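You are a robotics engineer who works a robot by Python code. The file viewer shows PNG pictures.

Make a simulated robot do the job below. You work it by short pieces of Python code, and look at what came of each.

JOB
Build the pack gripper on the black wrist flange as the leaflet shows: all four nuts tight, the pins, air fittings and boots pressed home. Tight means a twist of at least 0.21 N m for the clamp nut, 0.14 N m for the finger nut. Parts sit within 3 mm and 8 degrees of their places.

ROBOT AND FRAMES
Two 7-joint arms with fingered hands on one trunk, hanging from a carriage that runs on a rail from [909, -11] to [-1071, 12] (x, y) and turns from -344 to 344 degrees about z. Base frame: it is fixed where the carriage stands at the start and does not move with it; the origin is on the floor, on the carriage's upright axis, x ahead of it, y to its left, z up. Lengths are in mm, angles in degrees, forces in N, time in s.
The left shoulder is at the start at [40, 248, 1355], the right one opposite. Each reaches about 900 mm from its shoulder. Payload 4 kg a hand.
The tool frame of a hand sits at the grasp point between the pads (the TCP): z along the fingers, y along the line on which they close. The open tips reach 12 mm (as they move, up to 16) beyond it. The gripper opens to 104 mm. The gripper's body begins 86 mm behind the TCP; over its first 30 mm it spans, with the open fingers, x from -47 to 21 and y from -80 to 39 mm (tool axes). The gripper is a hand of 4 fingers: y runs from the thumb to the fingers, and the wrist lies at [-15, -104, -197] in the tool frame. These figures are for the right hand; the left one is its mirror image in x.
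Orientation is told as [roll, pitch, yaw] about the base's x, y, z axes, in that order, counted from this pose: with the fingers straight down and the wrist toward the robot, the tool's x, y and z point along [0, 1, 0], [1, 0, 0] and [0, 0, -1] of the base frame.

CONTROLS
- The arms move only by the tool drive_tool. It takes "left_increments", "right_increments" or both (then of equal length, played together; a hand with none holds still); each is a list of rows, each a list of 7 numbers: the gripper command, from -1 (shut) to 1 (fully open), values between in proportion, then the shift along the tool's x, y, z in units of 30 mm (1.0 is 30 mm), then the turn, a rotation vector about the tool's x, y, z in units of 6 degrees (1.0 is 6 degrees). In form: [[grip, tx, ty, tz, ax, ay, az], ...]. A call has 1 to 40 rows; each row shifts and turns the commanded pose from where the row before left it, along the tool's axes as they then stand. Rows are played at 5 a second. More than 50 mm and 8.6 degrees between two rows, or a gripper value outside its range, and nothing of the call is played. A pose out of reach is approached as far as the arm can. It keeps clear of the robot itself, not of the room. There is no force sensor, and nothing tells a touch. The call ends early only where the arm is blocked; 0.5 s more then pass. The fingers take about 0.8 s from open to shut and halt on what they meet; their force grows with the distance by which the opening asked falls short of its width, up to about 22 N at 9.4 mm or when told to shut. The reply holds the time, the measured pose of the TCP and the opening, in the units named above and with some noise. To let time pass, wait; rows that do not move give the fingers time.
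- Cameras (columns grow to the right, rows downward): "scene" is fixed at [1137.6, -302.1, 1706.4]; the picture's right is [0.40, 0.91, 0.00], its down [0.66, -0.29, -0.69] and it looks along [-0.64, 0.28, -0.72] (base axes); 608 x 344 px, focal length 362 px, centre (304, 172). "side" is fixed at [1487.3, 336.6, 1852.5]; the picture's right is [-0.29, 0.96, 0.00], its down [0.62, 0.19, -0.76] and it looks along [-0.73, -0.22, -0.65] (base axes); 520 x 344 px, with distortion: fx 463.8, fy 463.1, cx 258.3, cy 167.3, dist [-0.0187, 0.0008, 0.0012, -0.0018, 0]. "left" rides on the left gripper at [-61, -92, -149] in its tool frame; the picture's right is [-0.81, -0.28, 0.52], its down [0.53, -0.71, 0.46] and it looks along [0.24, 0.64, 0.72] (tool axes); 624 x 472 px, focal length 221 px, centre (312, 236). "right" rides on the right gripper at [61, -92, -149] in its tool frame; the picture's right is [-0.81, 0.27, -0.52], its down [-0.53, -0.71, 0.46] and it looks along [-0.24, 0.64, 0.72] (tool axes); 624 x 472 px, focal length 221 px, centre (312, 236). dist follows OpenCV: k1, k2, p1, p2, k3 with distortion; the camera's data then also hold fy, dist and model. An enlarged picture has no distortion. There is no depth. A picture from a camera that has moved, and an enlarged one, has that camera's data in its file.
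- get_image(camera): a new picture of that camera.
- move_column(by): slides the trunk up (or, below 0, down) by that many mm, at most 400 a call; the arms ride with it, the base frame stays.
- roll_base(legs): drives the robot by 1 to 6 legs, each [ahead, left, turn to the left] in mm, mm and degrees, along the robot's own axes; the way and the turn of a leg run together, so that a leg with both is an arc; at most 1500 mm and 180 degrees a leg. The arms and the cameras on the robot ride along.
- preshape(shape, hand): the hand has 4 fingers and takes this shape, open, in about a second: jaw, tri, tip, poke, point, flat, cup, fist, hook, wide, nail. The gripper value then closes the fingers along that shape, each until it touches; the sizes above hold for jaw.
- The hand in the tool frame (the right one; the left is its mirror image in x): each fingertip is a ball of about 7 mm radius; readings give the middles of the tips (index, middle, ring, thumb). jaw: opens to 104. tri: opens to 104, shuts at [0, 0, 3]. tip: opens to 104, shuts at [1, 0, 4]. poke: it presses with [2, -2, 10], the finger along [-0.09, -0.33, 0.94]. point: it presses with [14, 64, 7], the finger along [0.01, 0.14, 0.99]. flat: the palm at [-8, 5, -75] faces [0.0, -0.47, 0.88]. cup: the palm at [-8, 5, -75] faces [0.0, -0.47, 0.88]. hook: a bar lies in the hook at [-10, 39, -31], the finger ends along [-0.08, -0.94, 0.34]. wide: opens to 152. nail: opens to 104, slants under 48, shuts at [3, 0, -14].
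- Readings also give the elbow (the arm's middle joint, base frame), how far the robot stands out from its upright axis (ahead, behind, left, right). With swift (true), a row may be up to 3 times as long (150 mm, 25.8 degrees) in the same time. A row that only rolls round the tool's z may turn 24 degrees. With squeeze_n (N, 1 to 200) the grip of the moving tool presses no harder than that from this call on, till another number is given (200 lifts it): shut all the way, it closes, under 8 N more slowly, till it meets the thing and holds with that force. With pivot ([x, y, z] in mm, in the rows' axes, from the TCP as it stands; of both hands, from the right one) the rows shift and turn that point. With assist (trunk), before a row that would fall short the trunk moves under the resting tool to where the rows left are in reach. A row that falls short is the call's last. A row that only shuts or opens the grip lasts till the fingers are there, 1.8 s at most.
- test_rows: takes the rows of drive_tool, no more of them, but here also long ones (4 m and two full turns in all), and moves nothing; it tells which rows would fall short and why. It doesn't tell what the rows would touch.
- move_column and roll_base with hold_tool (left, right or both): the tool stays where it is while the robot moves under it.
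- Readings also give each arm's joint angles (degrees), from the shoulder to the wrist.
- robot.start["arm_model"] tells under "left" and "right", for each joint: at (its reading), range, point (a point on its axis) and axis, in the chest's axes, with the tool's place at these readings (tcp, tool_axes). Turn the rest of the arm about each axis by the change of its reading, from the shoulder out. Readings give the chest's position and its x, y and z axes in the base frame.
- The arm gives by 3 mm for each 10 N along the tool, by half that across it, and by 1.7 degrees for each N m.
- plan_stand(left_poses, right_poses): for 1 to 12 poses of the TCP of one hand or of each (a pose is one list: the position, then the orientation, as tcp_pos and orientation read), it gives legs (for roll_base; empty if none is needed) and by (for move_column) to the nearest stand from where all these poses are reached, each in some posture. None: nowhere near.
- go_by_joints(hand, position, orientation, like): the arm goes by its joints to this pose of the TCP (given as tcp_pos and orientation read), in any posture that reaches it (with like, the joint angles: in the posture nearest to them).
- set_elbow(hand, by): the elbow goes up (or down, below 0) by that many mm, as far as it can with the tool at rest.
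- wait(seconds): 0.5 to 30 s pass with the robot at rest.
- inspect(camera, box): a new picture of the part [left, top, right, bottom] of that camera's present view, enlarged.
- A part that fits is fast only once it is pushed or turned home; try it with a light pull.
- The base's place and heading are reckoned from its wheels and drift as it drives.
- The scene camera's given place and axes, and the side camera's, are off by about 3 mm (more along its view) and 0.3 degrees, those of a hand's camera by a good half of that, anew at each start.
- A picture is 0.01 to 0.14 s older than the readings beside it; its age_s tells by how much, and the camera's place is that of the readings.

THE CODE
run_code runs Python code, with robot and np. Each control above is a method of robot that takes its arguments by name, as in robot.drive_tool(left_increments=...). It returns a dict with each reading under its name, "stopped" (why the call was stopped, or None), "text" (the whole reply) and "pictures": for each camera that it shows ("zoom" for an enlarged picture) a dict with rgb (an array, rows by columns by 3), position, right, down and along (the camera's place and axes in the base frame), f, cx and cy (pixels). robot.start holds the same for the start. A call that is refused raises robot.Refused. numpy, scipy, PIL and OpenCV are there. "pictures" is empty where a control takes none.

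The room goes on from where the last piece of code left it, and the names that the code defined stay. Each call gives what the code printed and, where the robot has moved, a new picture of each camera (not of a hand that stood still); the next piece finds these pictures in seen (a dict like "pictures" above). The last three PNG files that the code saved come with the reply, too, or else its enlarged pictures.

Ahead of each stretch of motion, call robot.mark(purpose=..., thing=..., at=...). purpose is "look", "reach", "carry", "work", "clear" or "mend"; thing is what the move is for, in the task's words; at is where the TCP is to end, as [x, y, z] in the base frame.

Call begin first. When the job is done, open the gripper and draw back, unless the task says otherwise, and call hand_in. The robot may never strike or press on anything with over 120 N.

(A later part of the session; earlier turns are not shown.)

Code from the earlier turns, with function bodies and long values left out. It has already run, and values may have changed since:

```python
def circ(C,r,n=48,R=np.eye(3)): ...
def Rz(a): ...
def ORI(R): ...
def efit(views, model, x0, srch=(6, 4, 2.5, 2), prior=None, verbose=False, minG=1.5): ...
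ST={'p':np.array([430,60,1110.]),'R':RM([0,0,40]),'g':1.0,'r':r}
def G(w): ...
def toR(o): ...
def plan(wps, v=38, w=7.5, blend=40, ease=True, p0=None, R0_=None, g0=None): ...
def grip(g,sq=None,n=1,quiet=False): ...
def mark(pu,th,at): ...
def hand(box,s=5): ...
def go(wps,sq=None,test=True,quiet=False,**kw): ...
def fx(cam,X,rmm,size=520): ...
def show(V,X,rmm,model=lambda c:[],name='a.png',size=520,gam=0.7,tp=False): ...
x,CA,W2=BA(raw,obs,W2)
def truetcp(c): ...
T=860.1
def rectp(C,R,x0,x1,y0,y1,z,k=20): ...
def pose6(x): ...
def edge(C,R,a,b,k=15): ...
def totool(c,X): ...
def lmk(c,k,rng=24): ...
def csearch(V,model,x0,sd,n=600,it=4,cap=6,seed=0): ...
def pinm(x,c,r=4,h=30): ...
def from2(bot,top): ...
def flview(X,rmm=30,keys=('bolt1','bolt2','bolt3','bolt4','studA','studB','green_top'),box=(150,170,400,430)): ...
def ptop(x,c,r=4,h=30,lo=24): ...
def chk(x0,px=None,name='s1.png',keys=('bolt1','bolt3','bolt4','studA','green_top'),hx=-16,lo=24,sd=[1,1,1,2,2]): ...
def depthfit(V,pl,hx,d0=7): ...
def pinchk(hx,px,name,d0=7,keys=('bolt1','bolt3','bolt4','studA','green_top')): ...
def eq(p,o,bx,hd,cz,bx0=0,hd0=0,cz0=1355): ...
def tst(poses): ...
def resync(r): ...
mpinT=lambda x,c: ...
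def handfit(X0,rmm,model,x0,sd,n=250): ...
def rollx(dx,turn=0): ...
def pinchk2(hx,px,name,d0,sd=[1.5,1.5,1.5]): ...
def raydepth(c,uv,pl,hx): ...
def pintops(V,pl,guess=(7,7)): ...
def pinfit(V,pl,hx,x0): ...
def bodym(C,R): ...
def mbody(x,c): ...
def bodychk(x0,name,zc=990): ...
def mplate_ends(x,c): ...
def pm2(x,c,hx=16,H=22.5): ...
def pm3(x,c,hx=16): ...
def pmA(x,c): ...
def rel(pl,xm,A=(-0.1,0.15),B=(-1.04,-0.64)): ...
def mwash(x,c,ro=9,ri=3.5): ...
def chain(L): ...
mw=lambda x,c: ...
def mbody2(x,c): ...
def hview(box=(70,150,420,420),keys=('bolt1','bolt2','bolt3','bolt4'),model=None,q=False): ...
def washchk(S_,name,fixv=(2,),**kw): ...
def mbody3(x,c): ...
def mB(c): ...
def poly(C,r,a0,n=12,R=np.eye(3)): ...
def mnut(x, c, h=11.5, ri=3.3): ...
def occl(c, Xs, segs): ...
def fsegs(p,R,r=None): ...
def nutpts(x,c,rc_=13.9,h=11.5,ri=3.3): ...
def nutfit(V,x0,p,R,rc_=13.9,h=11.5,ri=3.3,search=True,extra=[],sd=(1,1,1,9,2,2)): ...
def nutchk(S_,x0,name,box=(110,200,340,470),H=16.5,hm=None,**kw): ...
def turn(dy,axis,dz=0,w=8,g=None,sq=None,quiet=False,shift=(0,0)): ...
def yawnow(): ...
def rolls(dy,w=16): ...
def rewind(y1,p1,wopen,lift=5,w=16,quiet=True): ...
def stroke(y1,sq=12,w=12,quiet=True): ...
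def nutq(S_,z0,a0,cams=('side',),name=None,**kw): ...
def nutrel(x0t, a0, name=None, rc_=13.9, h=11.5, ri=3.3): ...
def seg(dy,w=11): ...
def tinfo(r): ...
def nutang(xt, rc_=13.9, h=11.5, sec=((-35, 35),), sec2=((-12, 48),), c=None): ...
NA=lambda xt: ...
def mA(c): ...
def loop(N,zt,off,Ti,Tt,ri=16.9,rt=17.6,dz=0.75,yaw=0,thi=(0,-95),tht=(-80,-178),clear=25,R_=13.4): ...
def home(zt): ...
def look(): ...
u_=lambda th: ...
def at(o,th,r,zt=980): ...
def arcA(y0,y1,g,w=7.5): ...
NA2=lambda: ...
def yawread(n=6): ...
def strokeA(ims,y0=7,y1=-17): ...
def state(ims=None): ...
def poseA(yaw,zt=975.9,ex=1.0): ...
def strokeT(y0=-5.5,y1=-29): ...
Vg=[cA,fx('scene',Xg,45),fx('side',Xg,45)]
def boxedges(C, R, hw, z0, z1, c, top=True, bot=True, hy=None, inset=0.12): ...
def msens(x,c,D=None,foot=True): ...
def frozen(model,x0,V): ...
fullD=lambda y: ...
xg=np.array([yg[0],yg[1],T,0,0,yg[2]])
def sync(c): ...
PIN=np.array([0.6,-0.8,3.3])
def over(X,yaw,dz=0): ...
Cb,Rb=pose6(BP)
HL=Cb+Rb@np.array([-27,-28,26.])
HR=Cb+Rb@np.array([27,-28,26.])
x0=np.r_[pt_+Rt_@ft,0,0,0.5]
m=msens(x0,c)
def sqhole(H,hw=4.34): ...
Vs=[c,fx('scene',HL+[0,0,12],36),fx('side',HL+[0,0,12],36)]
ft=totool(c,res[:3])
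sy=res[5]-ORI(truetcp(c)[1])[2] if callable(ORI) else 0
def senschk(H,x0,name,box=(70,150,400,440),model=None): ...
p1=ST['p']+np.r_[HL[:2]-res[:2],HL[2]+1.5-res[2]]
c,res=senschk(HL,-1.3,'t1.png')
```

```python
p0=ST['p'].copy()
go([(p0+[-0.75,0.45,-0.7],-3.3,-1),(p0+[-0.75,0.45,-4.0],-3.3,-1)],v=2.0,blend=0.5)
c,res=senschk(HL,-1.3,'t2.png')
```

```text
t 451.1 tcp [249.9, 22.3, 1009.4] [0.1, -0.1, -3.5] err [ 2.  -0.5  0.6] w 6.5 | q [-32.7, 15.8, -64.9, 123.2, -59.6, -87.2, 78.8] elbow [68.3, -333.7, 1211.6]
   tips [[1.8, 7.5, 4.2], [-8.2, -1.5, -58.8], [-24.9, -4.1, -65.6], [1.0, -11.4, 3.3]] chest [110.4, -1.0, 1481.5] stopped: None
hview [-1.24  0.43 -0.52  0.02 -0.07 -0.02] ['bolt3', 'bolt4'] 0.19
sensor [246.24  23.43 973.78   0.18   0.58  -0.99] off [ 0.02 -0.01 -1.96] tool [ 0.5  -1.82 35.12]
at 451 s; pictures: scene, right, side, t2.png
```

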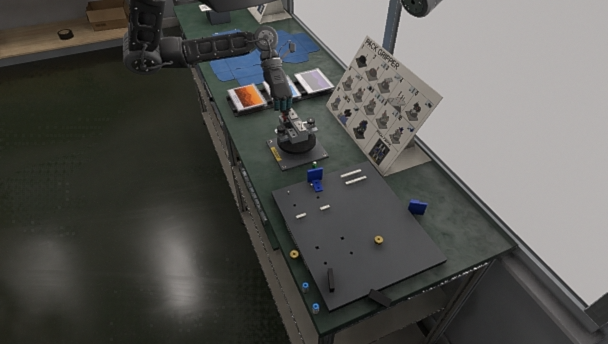

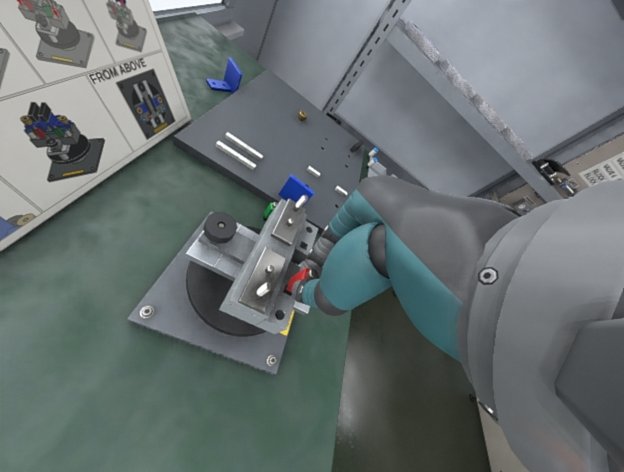

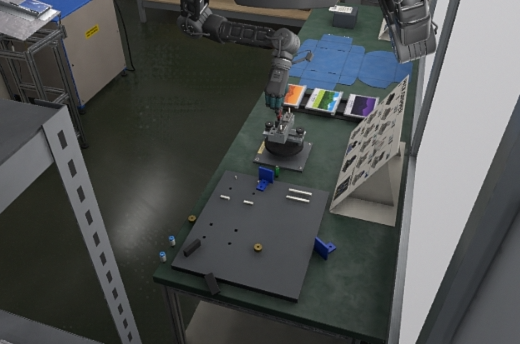

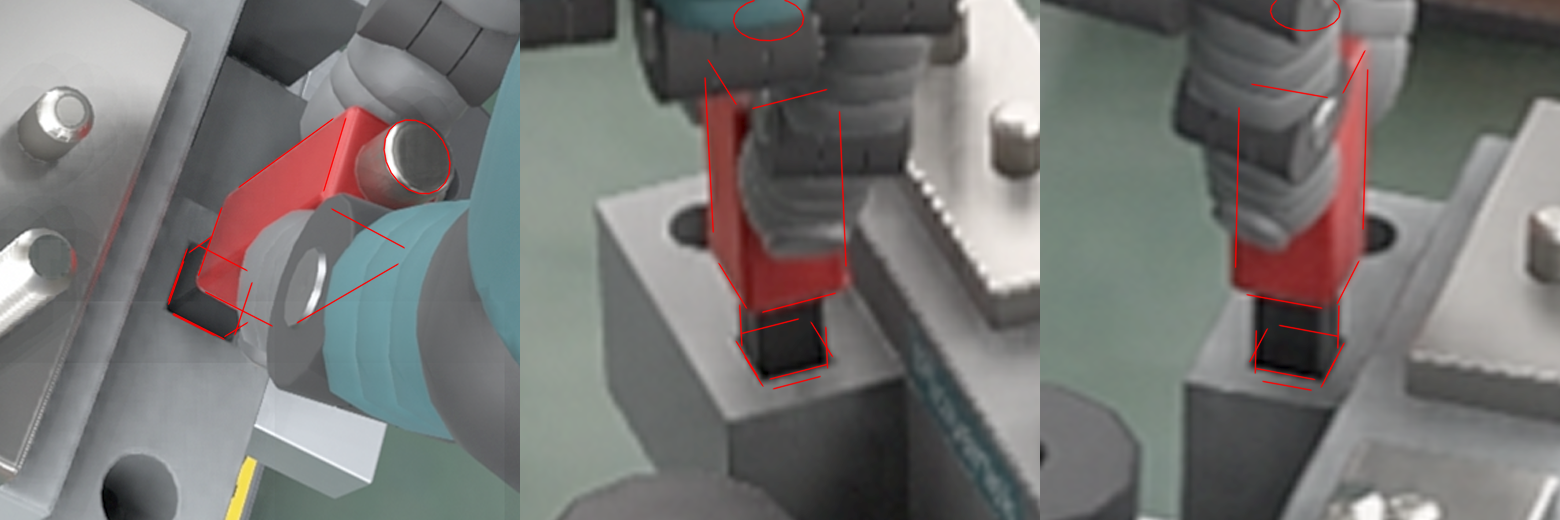

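```python
p0=ST['p'].copy()
mark('work','red sensor',p0+[0,0,-11.5])
go([(p0+[0,0,-11.5],-3.3,-1)],v=2.5)
c,res=senschk(HL,-1.3,'t3.png')
```

```text
t 452.4 tcp [247.9, 21.8, 999.8] [0.1, -0.2, -3.5] err [ 0.  -1.   2.5] w 3.3 | q [-31.7, 16.1, -64.9, 121.5, -58.7, -86.6, 80.4] elbow [72.8, -335.5, 1204.8]
   tips [[2.0, 7.1, 3.9], [-8.2, -1.5, -58.8], [-24.9, -4.1, -65.6], [0.6, -11.8, 3.0]] chest [110.9, 0.0, 1483.3] stopped: None
hview [-0.25  0.52 -0.59  0.07 -0.03 -0.07] ['bolt3', 'bolt4'] 0.21
sensor [246.66  23.27 963.72  -0.53  -0.82   2.93] off [  0.44  -0.17 -12.02] tool [ 0.08 -1.56 34.94]
at 452 s; pictures: scene, right, side, t3.png
```

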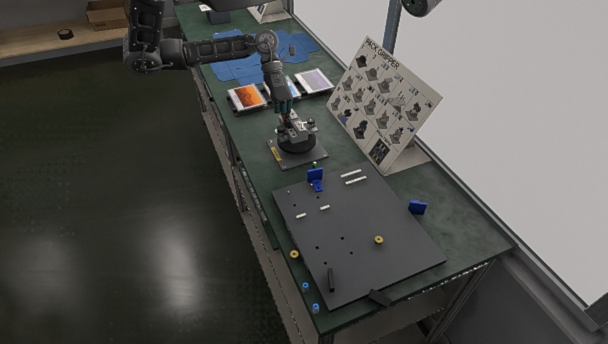

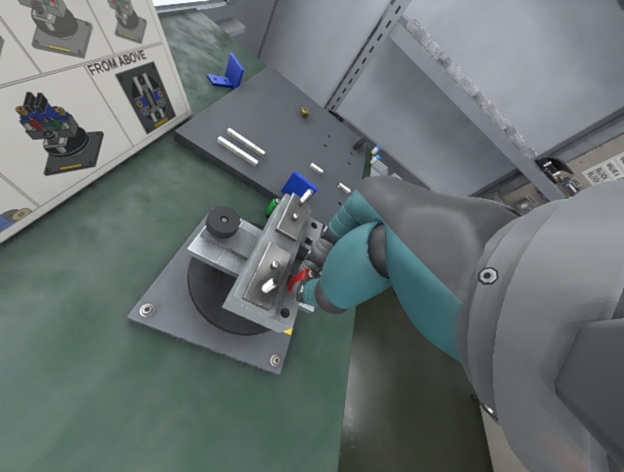

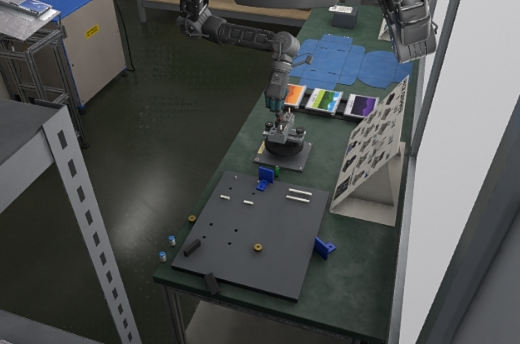

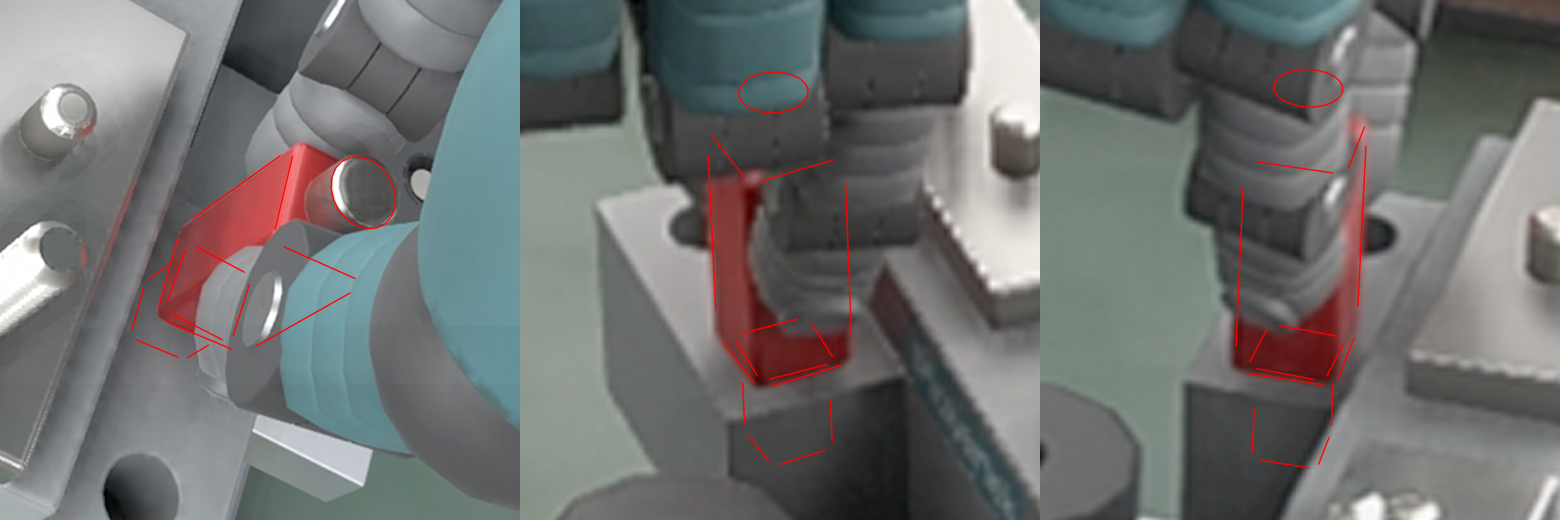

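```python
p0=ST['p'].copy()
def tplan(wps,**kw):
    ps=plan(wps,**kw)
    return tst(ps)
for yw_ in (30,120):
    wps=[(p0+[0,0,45],-3.3,G(24)),(np.array([380,20,1040.]),yw_*0.7,G(28)),(np.array([398.6,61,950.]),yw_,G(28)),(np.array([398.6,61,896.]),yw_,G(19))]
    print(yw_,tplan(wps))
Vg=[fx('scene',np.array([420,50,890.]),55),fx('side',np.array([420,50,890.]),55)]
xg2=efit(Vg,msens,xg,prior=[2,2,0.3,0.1,0.1,8]); print(xg2)
show(Vg,np.array([425,50,890.]),55,lambda cc:msens(xg2,cc),name='t1.png',size=700)
```

```text
Traceback (most recent call last):
  File "code193", line 7, in <module>
    print(yw_,tplan(wps))
              ~~~~~^^^^^
  File "code193", line 4, in tplan
    return tst(ps)
  File "code61", line 8, in tst
    t=robot.test_rows(right_increments=rows_of([(p,R,ST['g']) for p,R in poses]))['text']; return ' | '.join(l for l in t.splitlines() if 'fingertips' not in l)
                                                                  ^^^
ValueError: too many values to unpack (expected 2)
at 452 s; pictures: none, as the robot has not moved
```

```python
def tw(wps):
    return tst([(np.array(p,float),toR(y)) for p,y,g in wps])
for yw_ in (30,120):
    wps=[(p0+[0,0,45],-3.3,G(24)),(np.array([380,20,1040.]),yw_*0.7,G(28)),(np.array([398.6,61,950.]),yw_,G(28)),(np.array([398.6,61,896.]),yw_,G(19))]
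    print(yw_,tw(wps))
Vg=[fx('scene',np.array([420,50,890.]),55),fx('side',np.array([420,50,890.]),55)]
xg2=efit(Vg,msens,xg,prior=[2,2,0.3,0.1,0.1,8]); print(xg2)
show(Vg,np.array([425,50,890.]),55,lambda cc:msens(xg2,cc),name='t1.png',size=700)
```

```text
30 every row is in reach
120 every row is in reach
[398.52  60.78 860.04  -0.48   0.02  31.69]
at 452 s; pictures: scene, side
```

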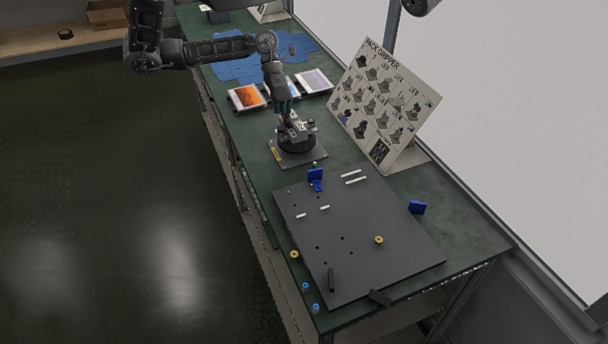

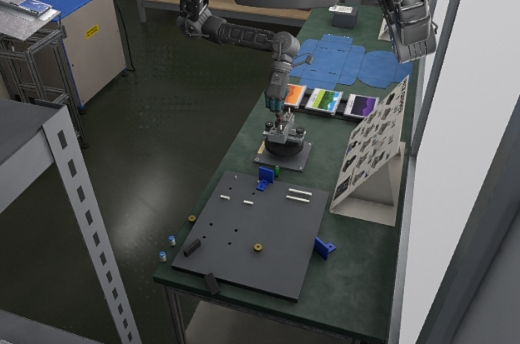

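```python
CNT=[0]
def nn():
    CNT[0]+=1; return 'v%03d.png'%CNT[0]
Gg=np.r_[xg2[:2],T+33]
Rg=toR(121)
ph=Gg-Rg@PIN+[0,0,24]
mark('clear','red sensor',p0+[0,0,45])
go([(p0+[0,0,1.5],-3.3,G(22))],sq=200,quiet=True)
go([(p0+[0,0,45],-3.3,G(24))],quiet=True,ease=False)
mark('reach','green sensor',ph)
go([(np.array([375,35,1040.]),85,G(28)),(ph+[0,0,40],118,G(28)),(ph,121,G(28))])
c=hand((150,150,400,400))
Vg=[c,fx('scene',Gg,40),fx('side',Gg,40)]
xg3=efit(Vg,msens,xg2,prior=[2,2,0.3,0.1,0.1,8]); print(xg3,totool(c,Gg))
show(Vg,Gg-[0,0,8],40,lambda cc:msens(xg3,cc),name=nn(),size=520)
```

```text
t 458.4 tcp [400.1, 59.6, 920.9] [-0.2, -0.2, 120.9] err [ 1.5 -2.2  0.5] w 25.0 | q [28.3, 33.3, -76.3, 97.1, 68.3, -49.7, -57.4] elbow [384.4, -345.0, 1234.3]
   tips [[-0.7, 21.5, 4.2], [-7.6, -3.5, -47.3], [-24.7, -6.9, -56.2], [-0.5, -22.0, 2.9]] chest [111.0, 0.0, 1483.1] stopped: None
[398.49  60.78 859.96  -0.51  -0.01  31.5 ] [ 0.79  2.24 27.77]
at 458 s; pictures: scene, right, side, v001.png
```

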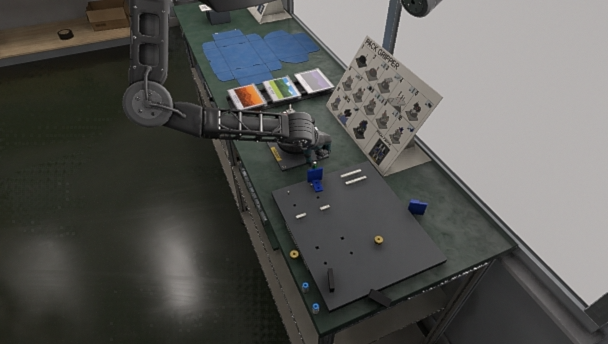

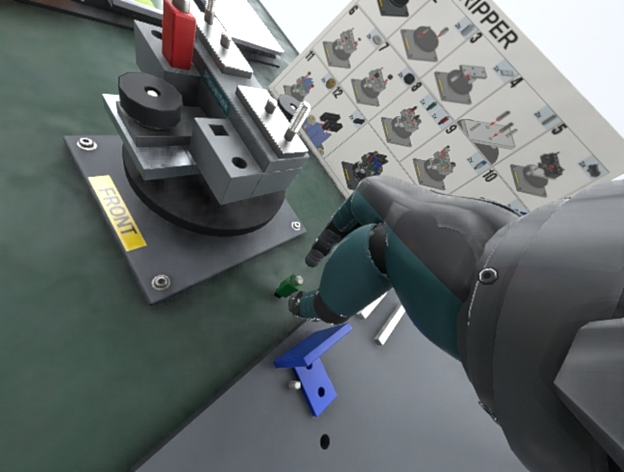

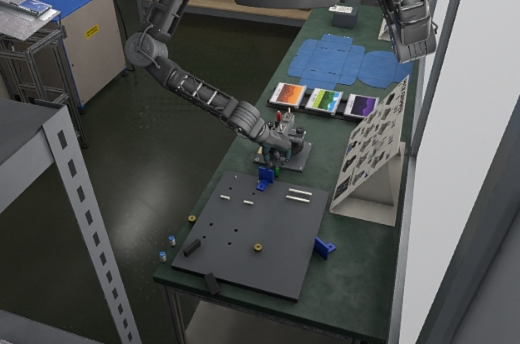

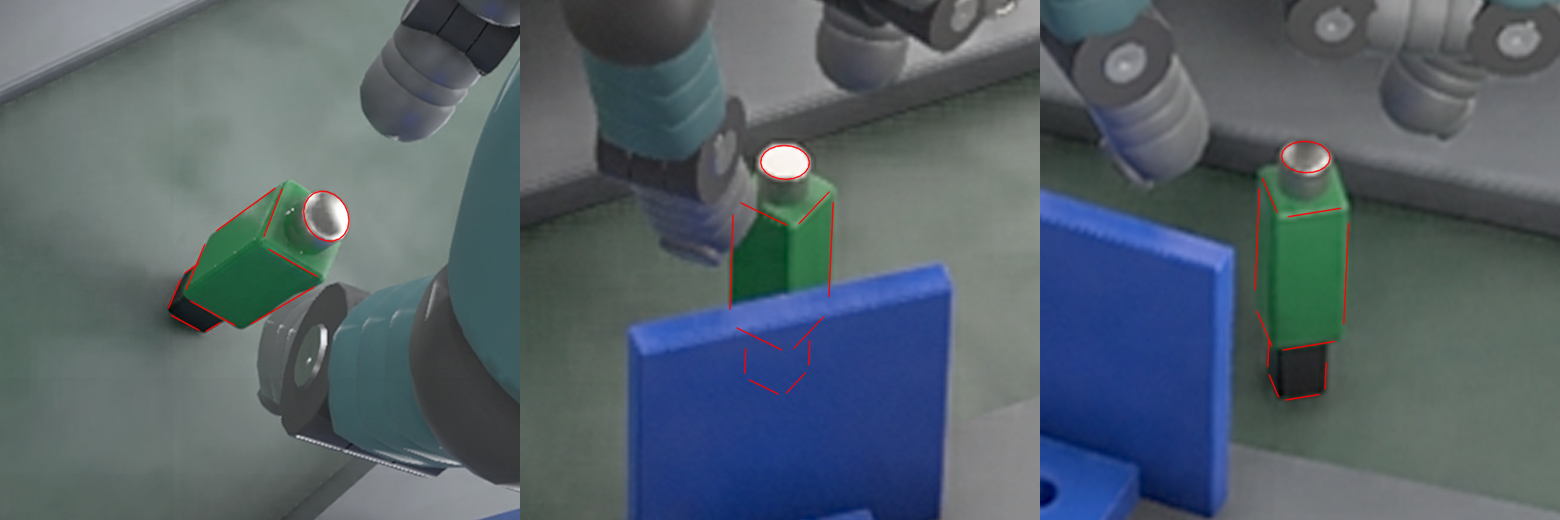

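```python
CA['f1']=c
PIN=np.array([0.4,-1.2,3.3])
d=totool(c,Gg)-PIN
p1=ST['p']+ST['R']@(d*[1,0.8,1])
go([(p1+[0,0,14],121.5,G(24)),(p1,121.5,G(20))])
c=hand((230,230,370,350))
xg4=efit([c],msens,xg3,prior=[2,2,0.1,0.05,0.05,8]); print(xg4,totool(c,np.r_[xg4[:2],T+33]),totool(c,Gg))
show([c],Gg,35,lambda cc:msens(xg4,cc),name=nn(),size=520)
```

```text
t 459.1 tcp [398.8, 62.5, 897.4] [-0.3, -0.3, 121.5] err [ 1.9 -1.4  1.5] w 20.1 | q [27.4, 31.2, -77.0, 92.7, 68.9, -48.1, -60.6] elbow [382.5, -336.9, 1227.7]
   tips [[1.0, 10.4, 2.0], [-8.9, -4.4, -49.3], [-26.0, -7.2, -58.1], [1.6, -11.6, 1.3]] chest [111.0, 0.0, 1483.1] stopped: None
[399.76  61.37 859.94  -0.49   0.    29.4 ] [-0.09 -1.74  4.43] [ 1.27 -1.6   4.43]
at 459 s; pictures: scene, right, side, v002.png
```

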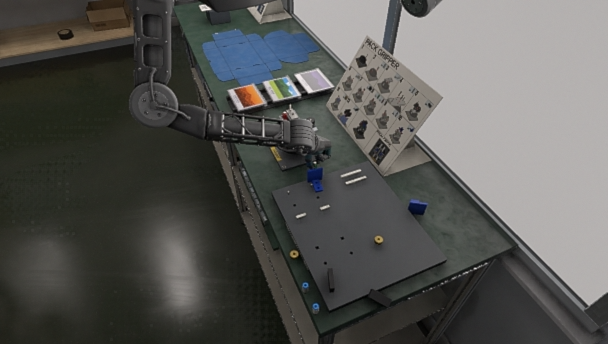

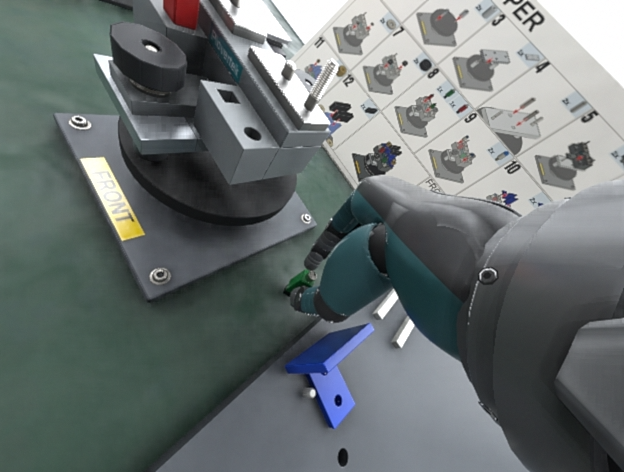

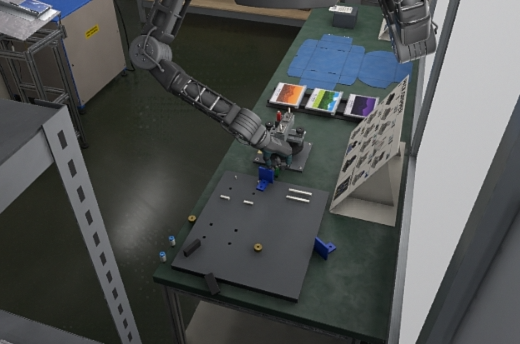

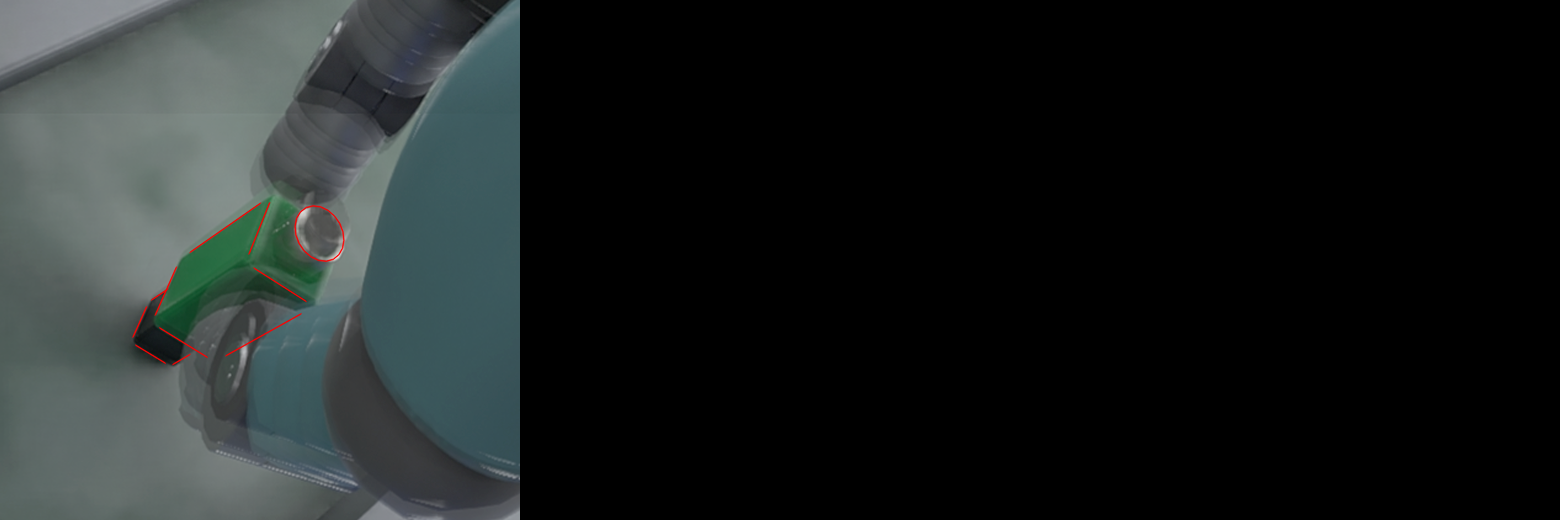

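```python
c=hand((230,230,370,350))
r=robot.get_image(camera='right'); print(r.get('right_fingertips'),r.get('right_grip_width'),r.get('right_tcp_pos'))
Vg=[c,fx('scene',Gg,40),fx('side',Gg,40)]
xg4=efit(Vg,msens,xg3,prior=[2,2,0.1,0.5,0.5,8]); print(xg4,totool(c,np.r_[xg4[:2],T+33]),totool(c,Gg))
show(Vg,Gg,35,lambda cc:msens(xg4,cc),name=nn(),size=520)
```

```text
None None None
[398.97  60.42 861.03  -0.36   0.37  32.77] [ 1.1  -2.21  4.49] [ 1.29 -1.66  4.49]
at 459 s; pictures: v003.png
```

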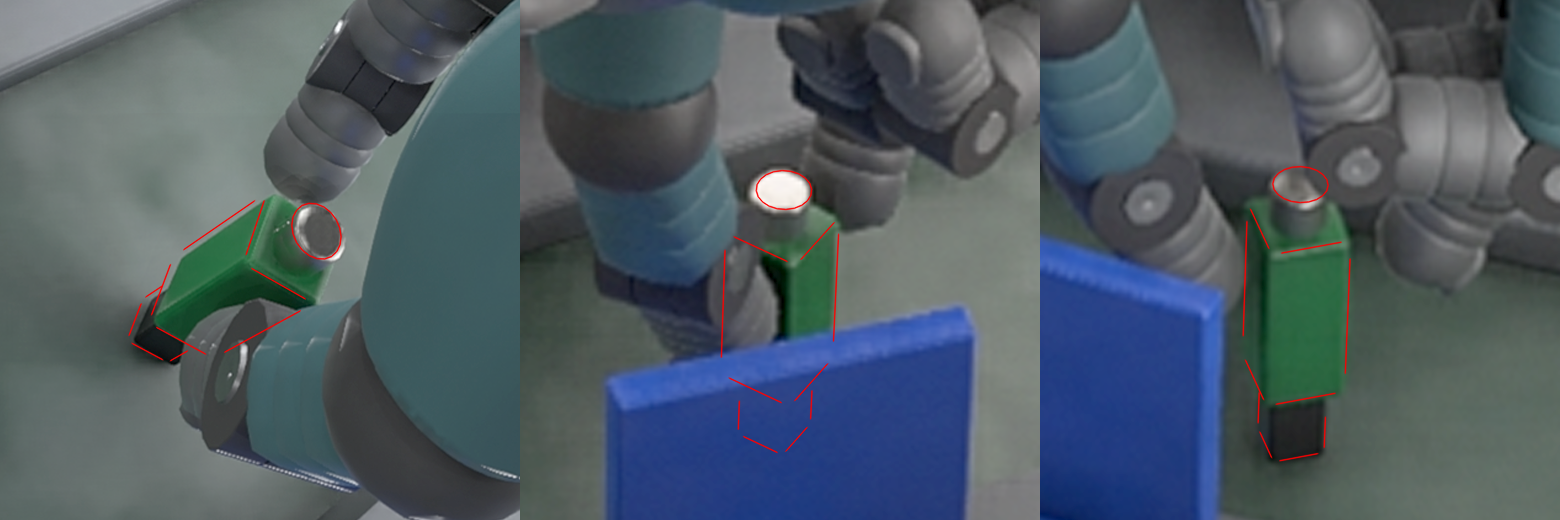

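```python
p1=ST['p']+ST['R']@np.array([0.1,-0.8,1.0])
go([(p1,121.5,G(20))],sq=7,quiet=True)
grip(-1,7,n=3)
c=hand((230,230,370,350))
Vg=[c,fx('scene',Gg,40),fx('side',Gg,40)]
res=efit(Vg,msens,xg3,prior=[2,2,0.5,3,3,8]); print(res,totool(c,res[:3]))
show(Vg,Gg,35,lambda cc:msens(res,cc),name=nn(),size=520)
```

```text
t 461.6 tcp [398.8, 62.4, 894.2] [-0.3, 0.0, 121.4] err [ 1.6 -0.8 -0.7] w 7.2 | q [27.3, 31.2, -76.9, 92.3, 69.1, -47.9, -60.9] elbow [382.5, -336.9, 1227.7]
   tips [[0.7, 10.3, 4.4], [-7.7, -2.8, -54.4], [-24.9, -6.3, -62.1], [-0.2, -12.2, 2.9]] chest [110.9, 0.0, 1483.0] stopped: None
[399.63  59.26 861.34  -2.74  -1.75  34.6 ] [ 0.69 -3.1  34.1 ]
at 462 s; pictures: scene, right, side, v004.png
```

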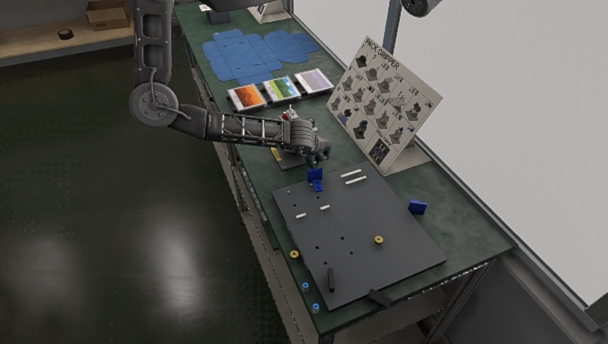

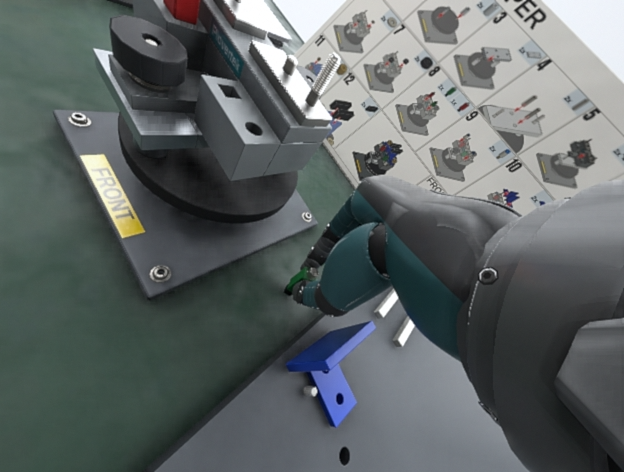

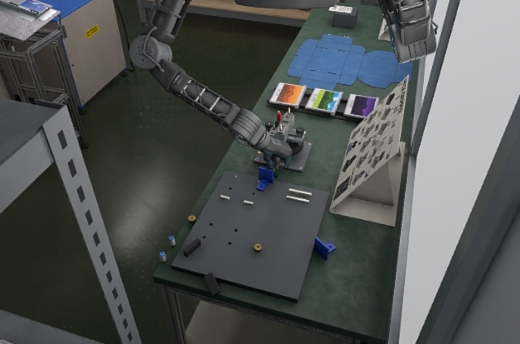

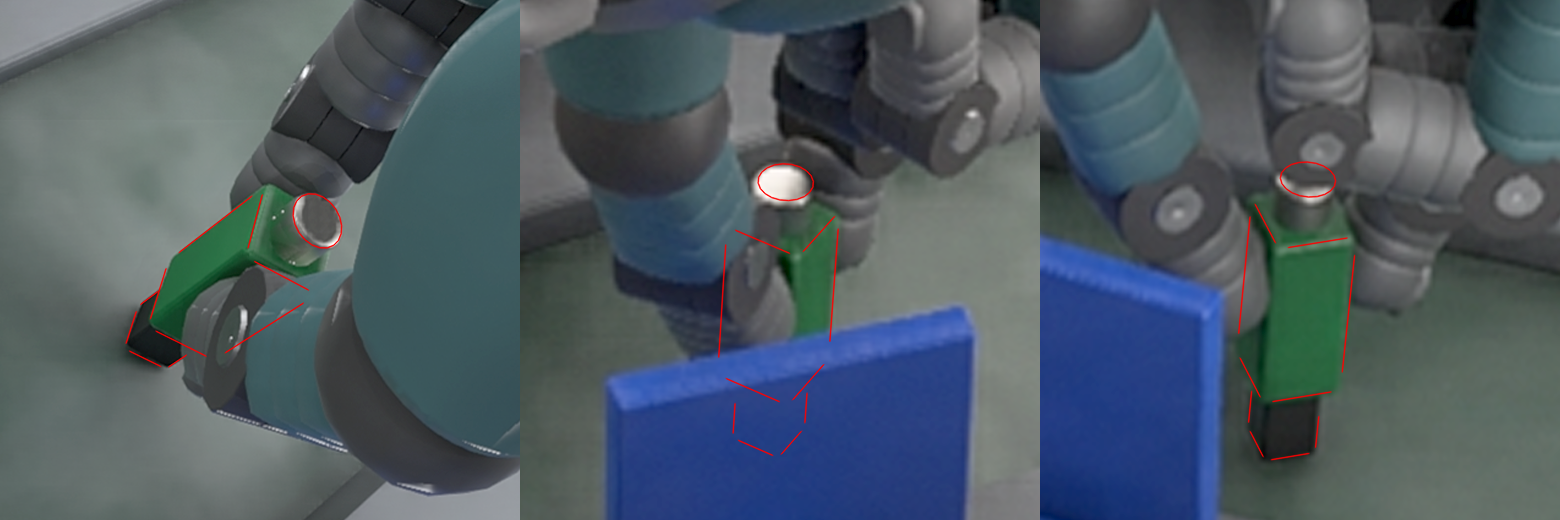

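```python
ft=totool(c,res[:3])
pt_,Rt_=truetcp(c)
Cs,Rs=pose6(res)
Rin=Rt_.T@Rs      # sensor axes in the tool
# choose the quarter turn that gives a tool yaw near 0
best_=None
for k in range(4):
    Rw=Rb@Rz(90*k)@Rin.T
    o=ORI(Rw)
    if abs(o[2])<45: best_=(k,Rw,o)
print(best_[0],best_[2])
Rw=best_[1]
pt=HR+[0,0,7]-Rw@ft
p0=ST['p'].copy()
mark('carry','green sensor',pt)
go([(p0+[0,0,55],121.5,-1),(np.array([385,25,1020.]),80,-1),(np.array([325,8,1040.]),20,-1),(pt+[2,-3,12],Rw,-1),(pt,Rw,-1)])
robot.wait(seconds=0.5) if False else None
c,res=senschk(HR,-1.3,nn())
```

```text
3 [-0.23 -3.34 -4.45]
t 466.1 tcp [302.1, 20.9, 1017.3] [-0.1, -3.6, -4.7] err [ 0.8 -0.7  0.3] w 7.0 | q [-29.2, 15.1, -60.8, 124.3, -57.7, -86.6, 75.7] elbow [88.2, -325.6, 1196.8]
   tips [[0.7, 10.3, 4.4], [-7.6, -1.7, -57.7], [-25.3, -5.1, -64.4], [-0.2, -12.2, 2.9]] chest [110.9, 0.0, 1482.8] stopped: None
hview [-0.84 -0.7  -0.37  0.02 -0.08 -0.01] ['bolt2', 'bolt3', 'bolt4'] 0.21
sensor [300.06  20.8  981.86  -0.24   0.15  -1.9 ] off [-0.15 -1.44  6.12] tool [ 0.51 -2.93 34.56]
at 466 s; pictures: scene, right, side, v005.png
```

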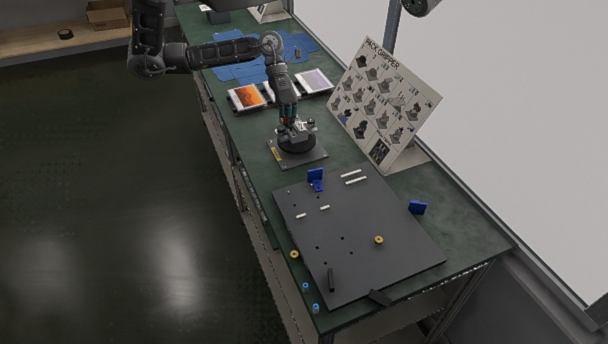

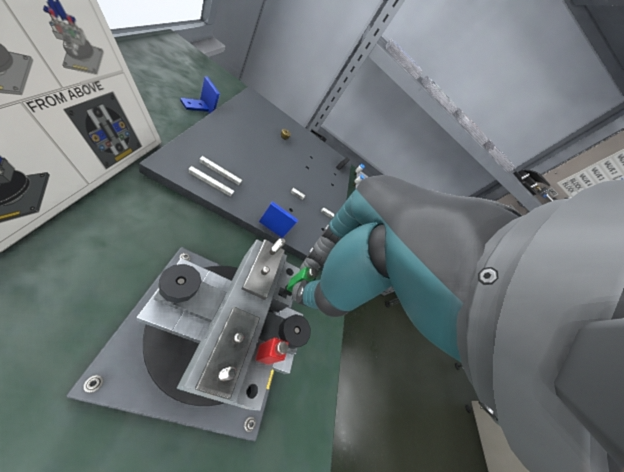

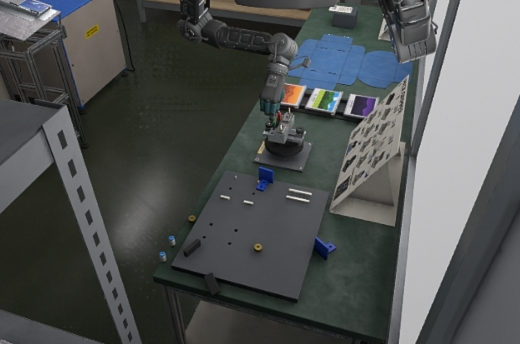

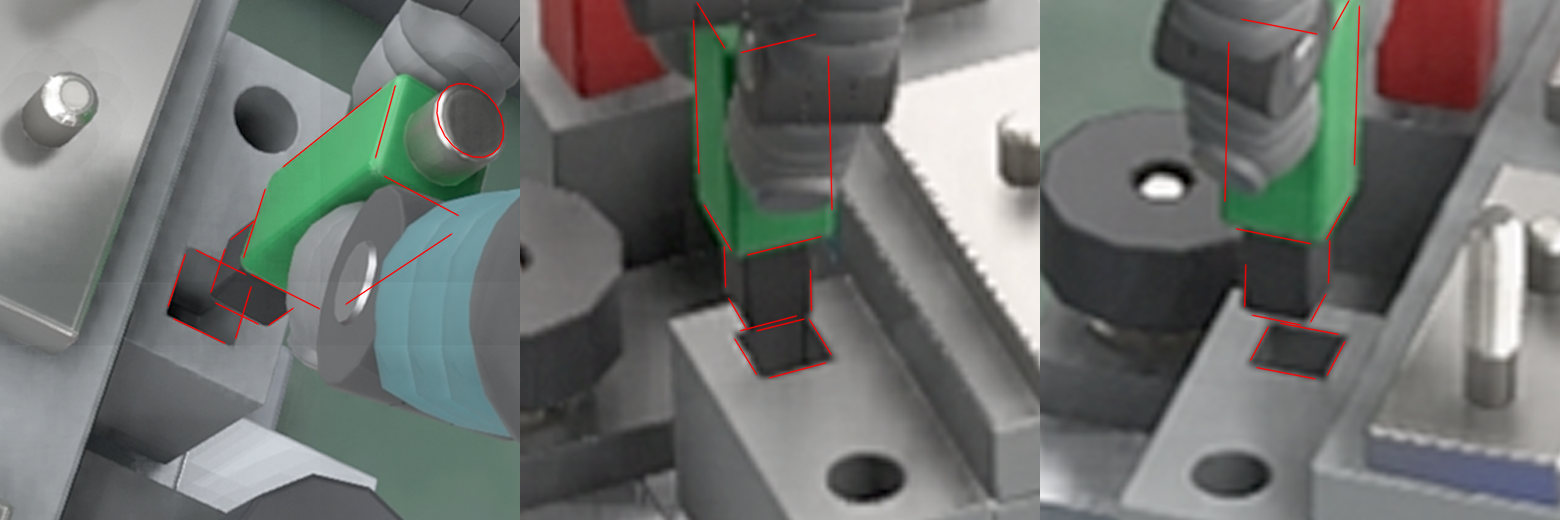

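```python
ft=totool(c,res[:3])
p1=ST['p']+np.r_[(HR[:2]-res[:2])*0.85,HR[2]+1.2-res[2]]
Rw=Rz(0.5)@ST['R']
go([(p1,Rw,-1)])
c,res=senschk(HR,-1.3,nn())
```

```text
t 466.7 tcp [301.0, 22.7, 1012.1] [-0.1, -3.4, -4.1] err [-0.4 -0.1  0.1] w 7.0 | q [-28.2, 15.5, -61.2, 123.6, -56.9, -86.5, 76.1] elbow [89.7, -326.5, 1195.7]
   tips [[0.7, 10.3, 4.4], [-7.6, -1.7, -57.7], [-25.3, -5.1, -64.4], [-0.2, -12.2, 2.9]] chest [110.8, 0.0, 1482.9] stopped: None
hview [-0.24 -0.32 -0.11  0.05 -0.18 -0.04] ['bolt2', 'bolt3', 'bolt4'] 0.25
sensor [301.36  22.43 977.34  -0.02   0.05  -1.61] off [1.15 0.19 1.6 ] tool [ 0.46 -2.55 35.11]
at 467 s; pictures: scene, right, side, v006.png
```

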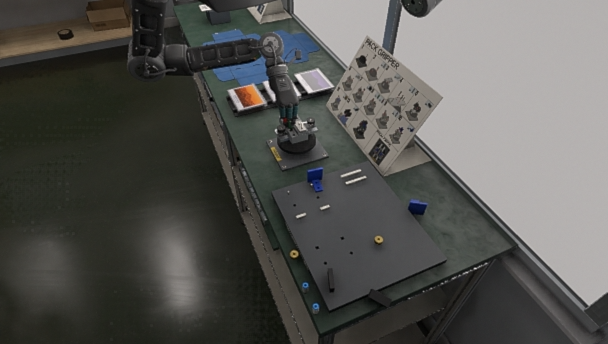

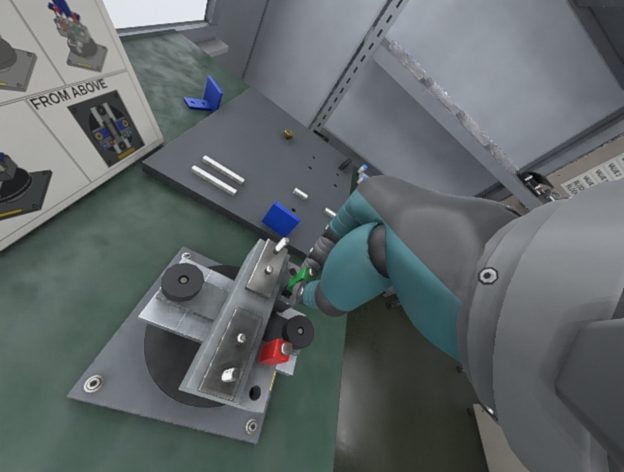

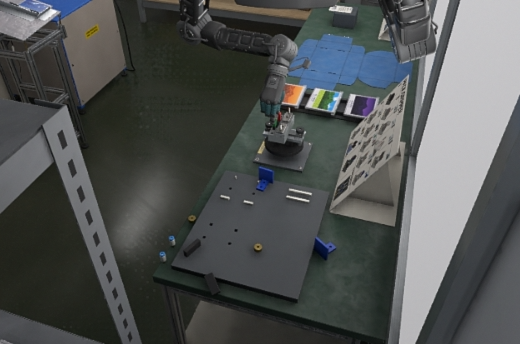

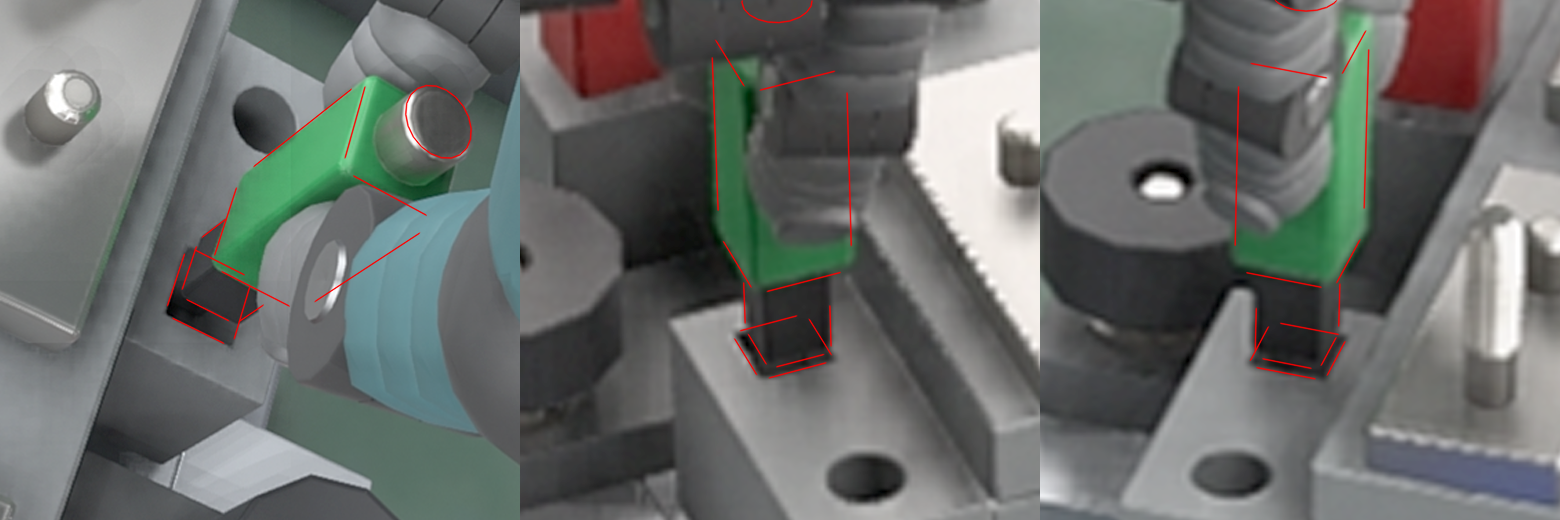

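```python
ft=totool(c,res[:3])
p0=ST['p'].copy()
go([(p0+[-1.0,-0.2,-0.6],None,-1),(p0+[-1.0,-0.2,-3.8],None,-1)],v=2.0,blend=0.5)
c,res=senschk(HR,-1.3,nn())
```

```text
t 467.7 tcp [300.0, 21.1, 1007.4] [0.1, -3.4, -4.1] err [-0.4 -1.5 -0.8] w 6.7 | q [-28.3, 15.7, -61.1, 123.0, -57.0, -86.0, 76.8] elbow [90.6, -326.8, 1196.9]
   tips [[1.3, 8.1, 3.7], [-7.6, -1.7, -57.7], [-25.3, -5.1, -64.4], [-0.1, -10.4, 1.9]] chest [110.9, 0.0, 1482.9] stopped: None
hview [ 0.05  0.1  -0.26 -0.02 -0.24 -0.03] ['bolt2', 'bolt3', 'bolt4'] 0.22
sensor [299.5   22.35 973.76   0.34   0.21  -0.34] off [-0.71  0.11 -1.98] tool [ 0.99 -3.05 34.35]
at 468 s; pictures: scene, right, side, v007.png
```

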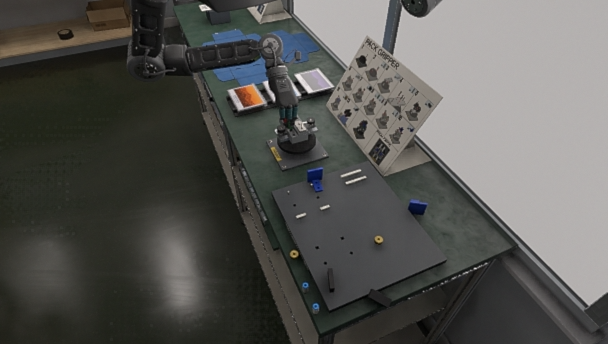

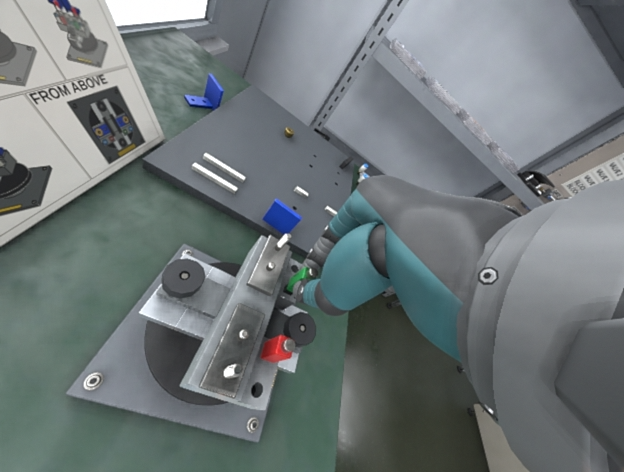

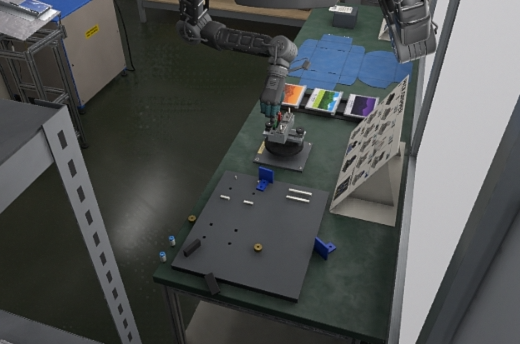

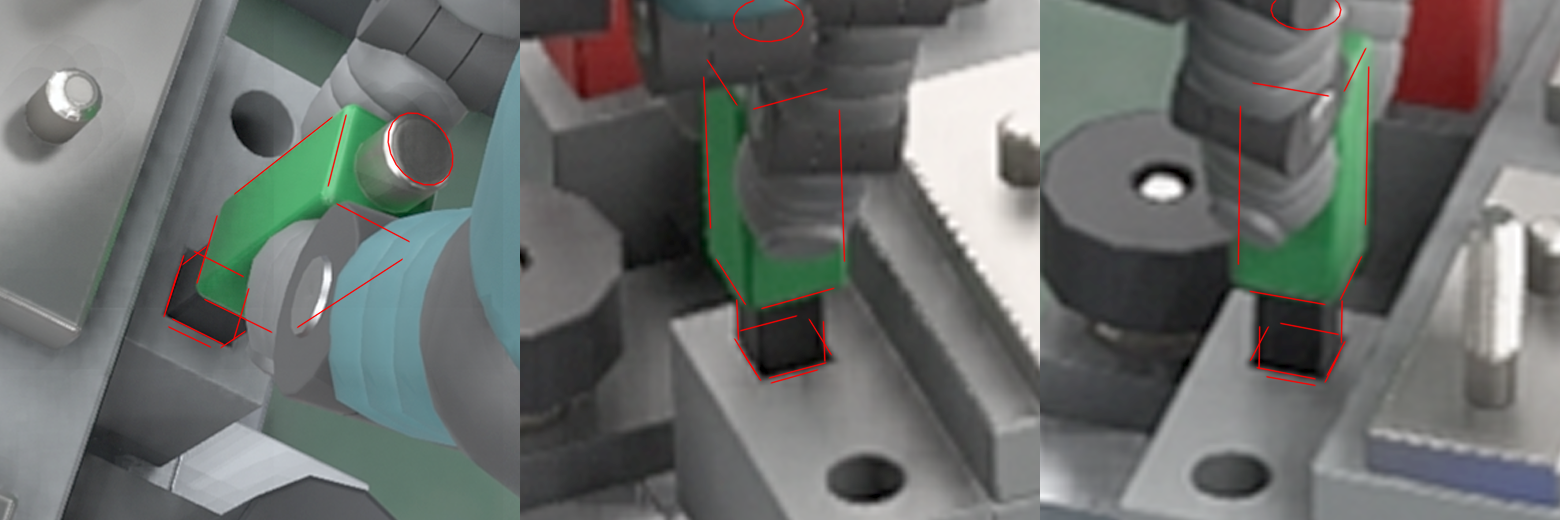

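```python
p0=ST['p'].copy()
mark('work','green sensor',p0+[0,0,-11.2])
go([(p0+[0.3,0,-11.2],None,-1)],v=2.5)
c,res=senschk(HR,-1.3,nn())
```

```text
t 469.1 tcp [300.4, 21.6, 998.5] [0.1, -3.4, -4.1] err [-0.3 -1.   1.5] w 6.6 | q [-28.1, 15.7, -60.7, 121.4, -56.7, -84.9, 78.0] elbow [92.2, -323.8, 1192.1]
   tips [[1.3, 8.1, 3.7], [-7.6, -1.7, -57.7], [-25.3, -5.1, -64.4], [-0.1, -10.4, 1.9]] chest [111.0, 0.0, 1482.9] stopped: None
hview [-0.1  -0.17 -0.54 -0.03 -0.1  -0.  ] ['bolt2', 'bolt3', 'bolt4'] 0.26
sensor [299.5   22.33 963.59   0.38   1.    -1.64] off [ -0.71   0.1  -12.16] tool [ 0.89 -3.26 34.39]
at 469 s; pictures: scene, right, side, v008.png
```

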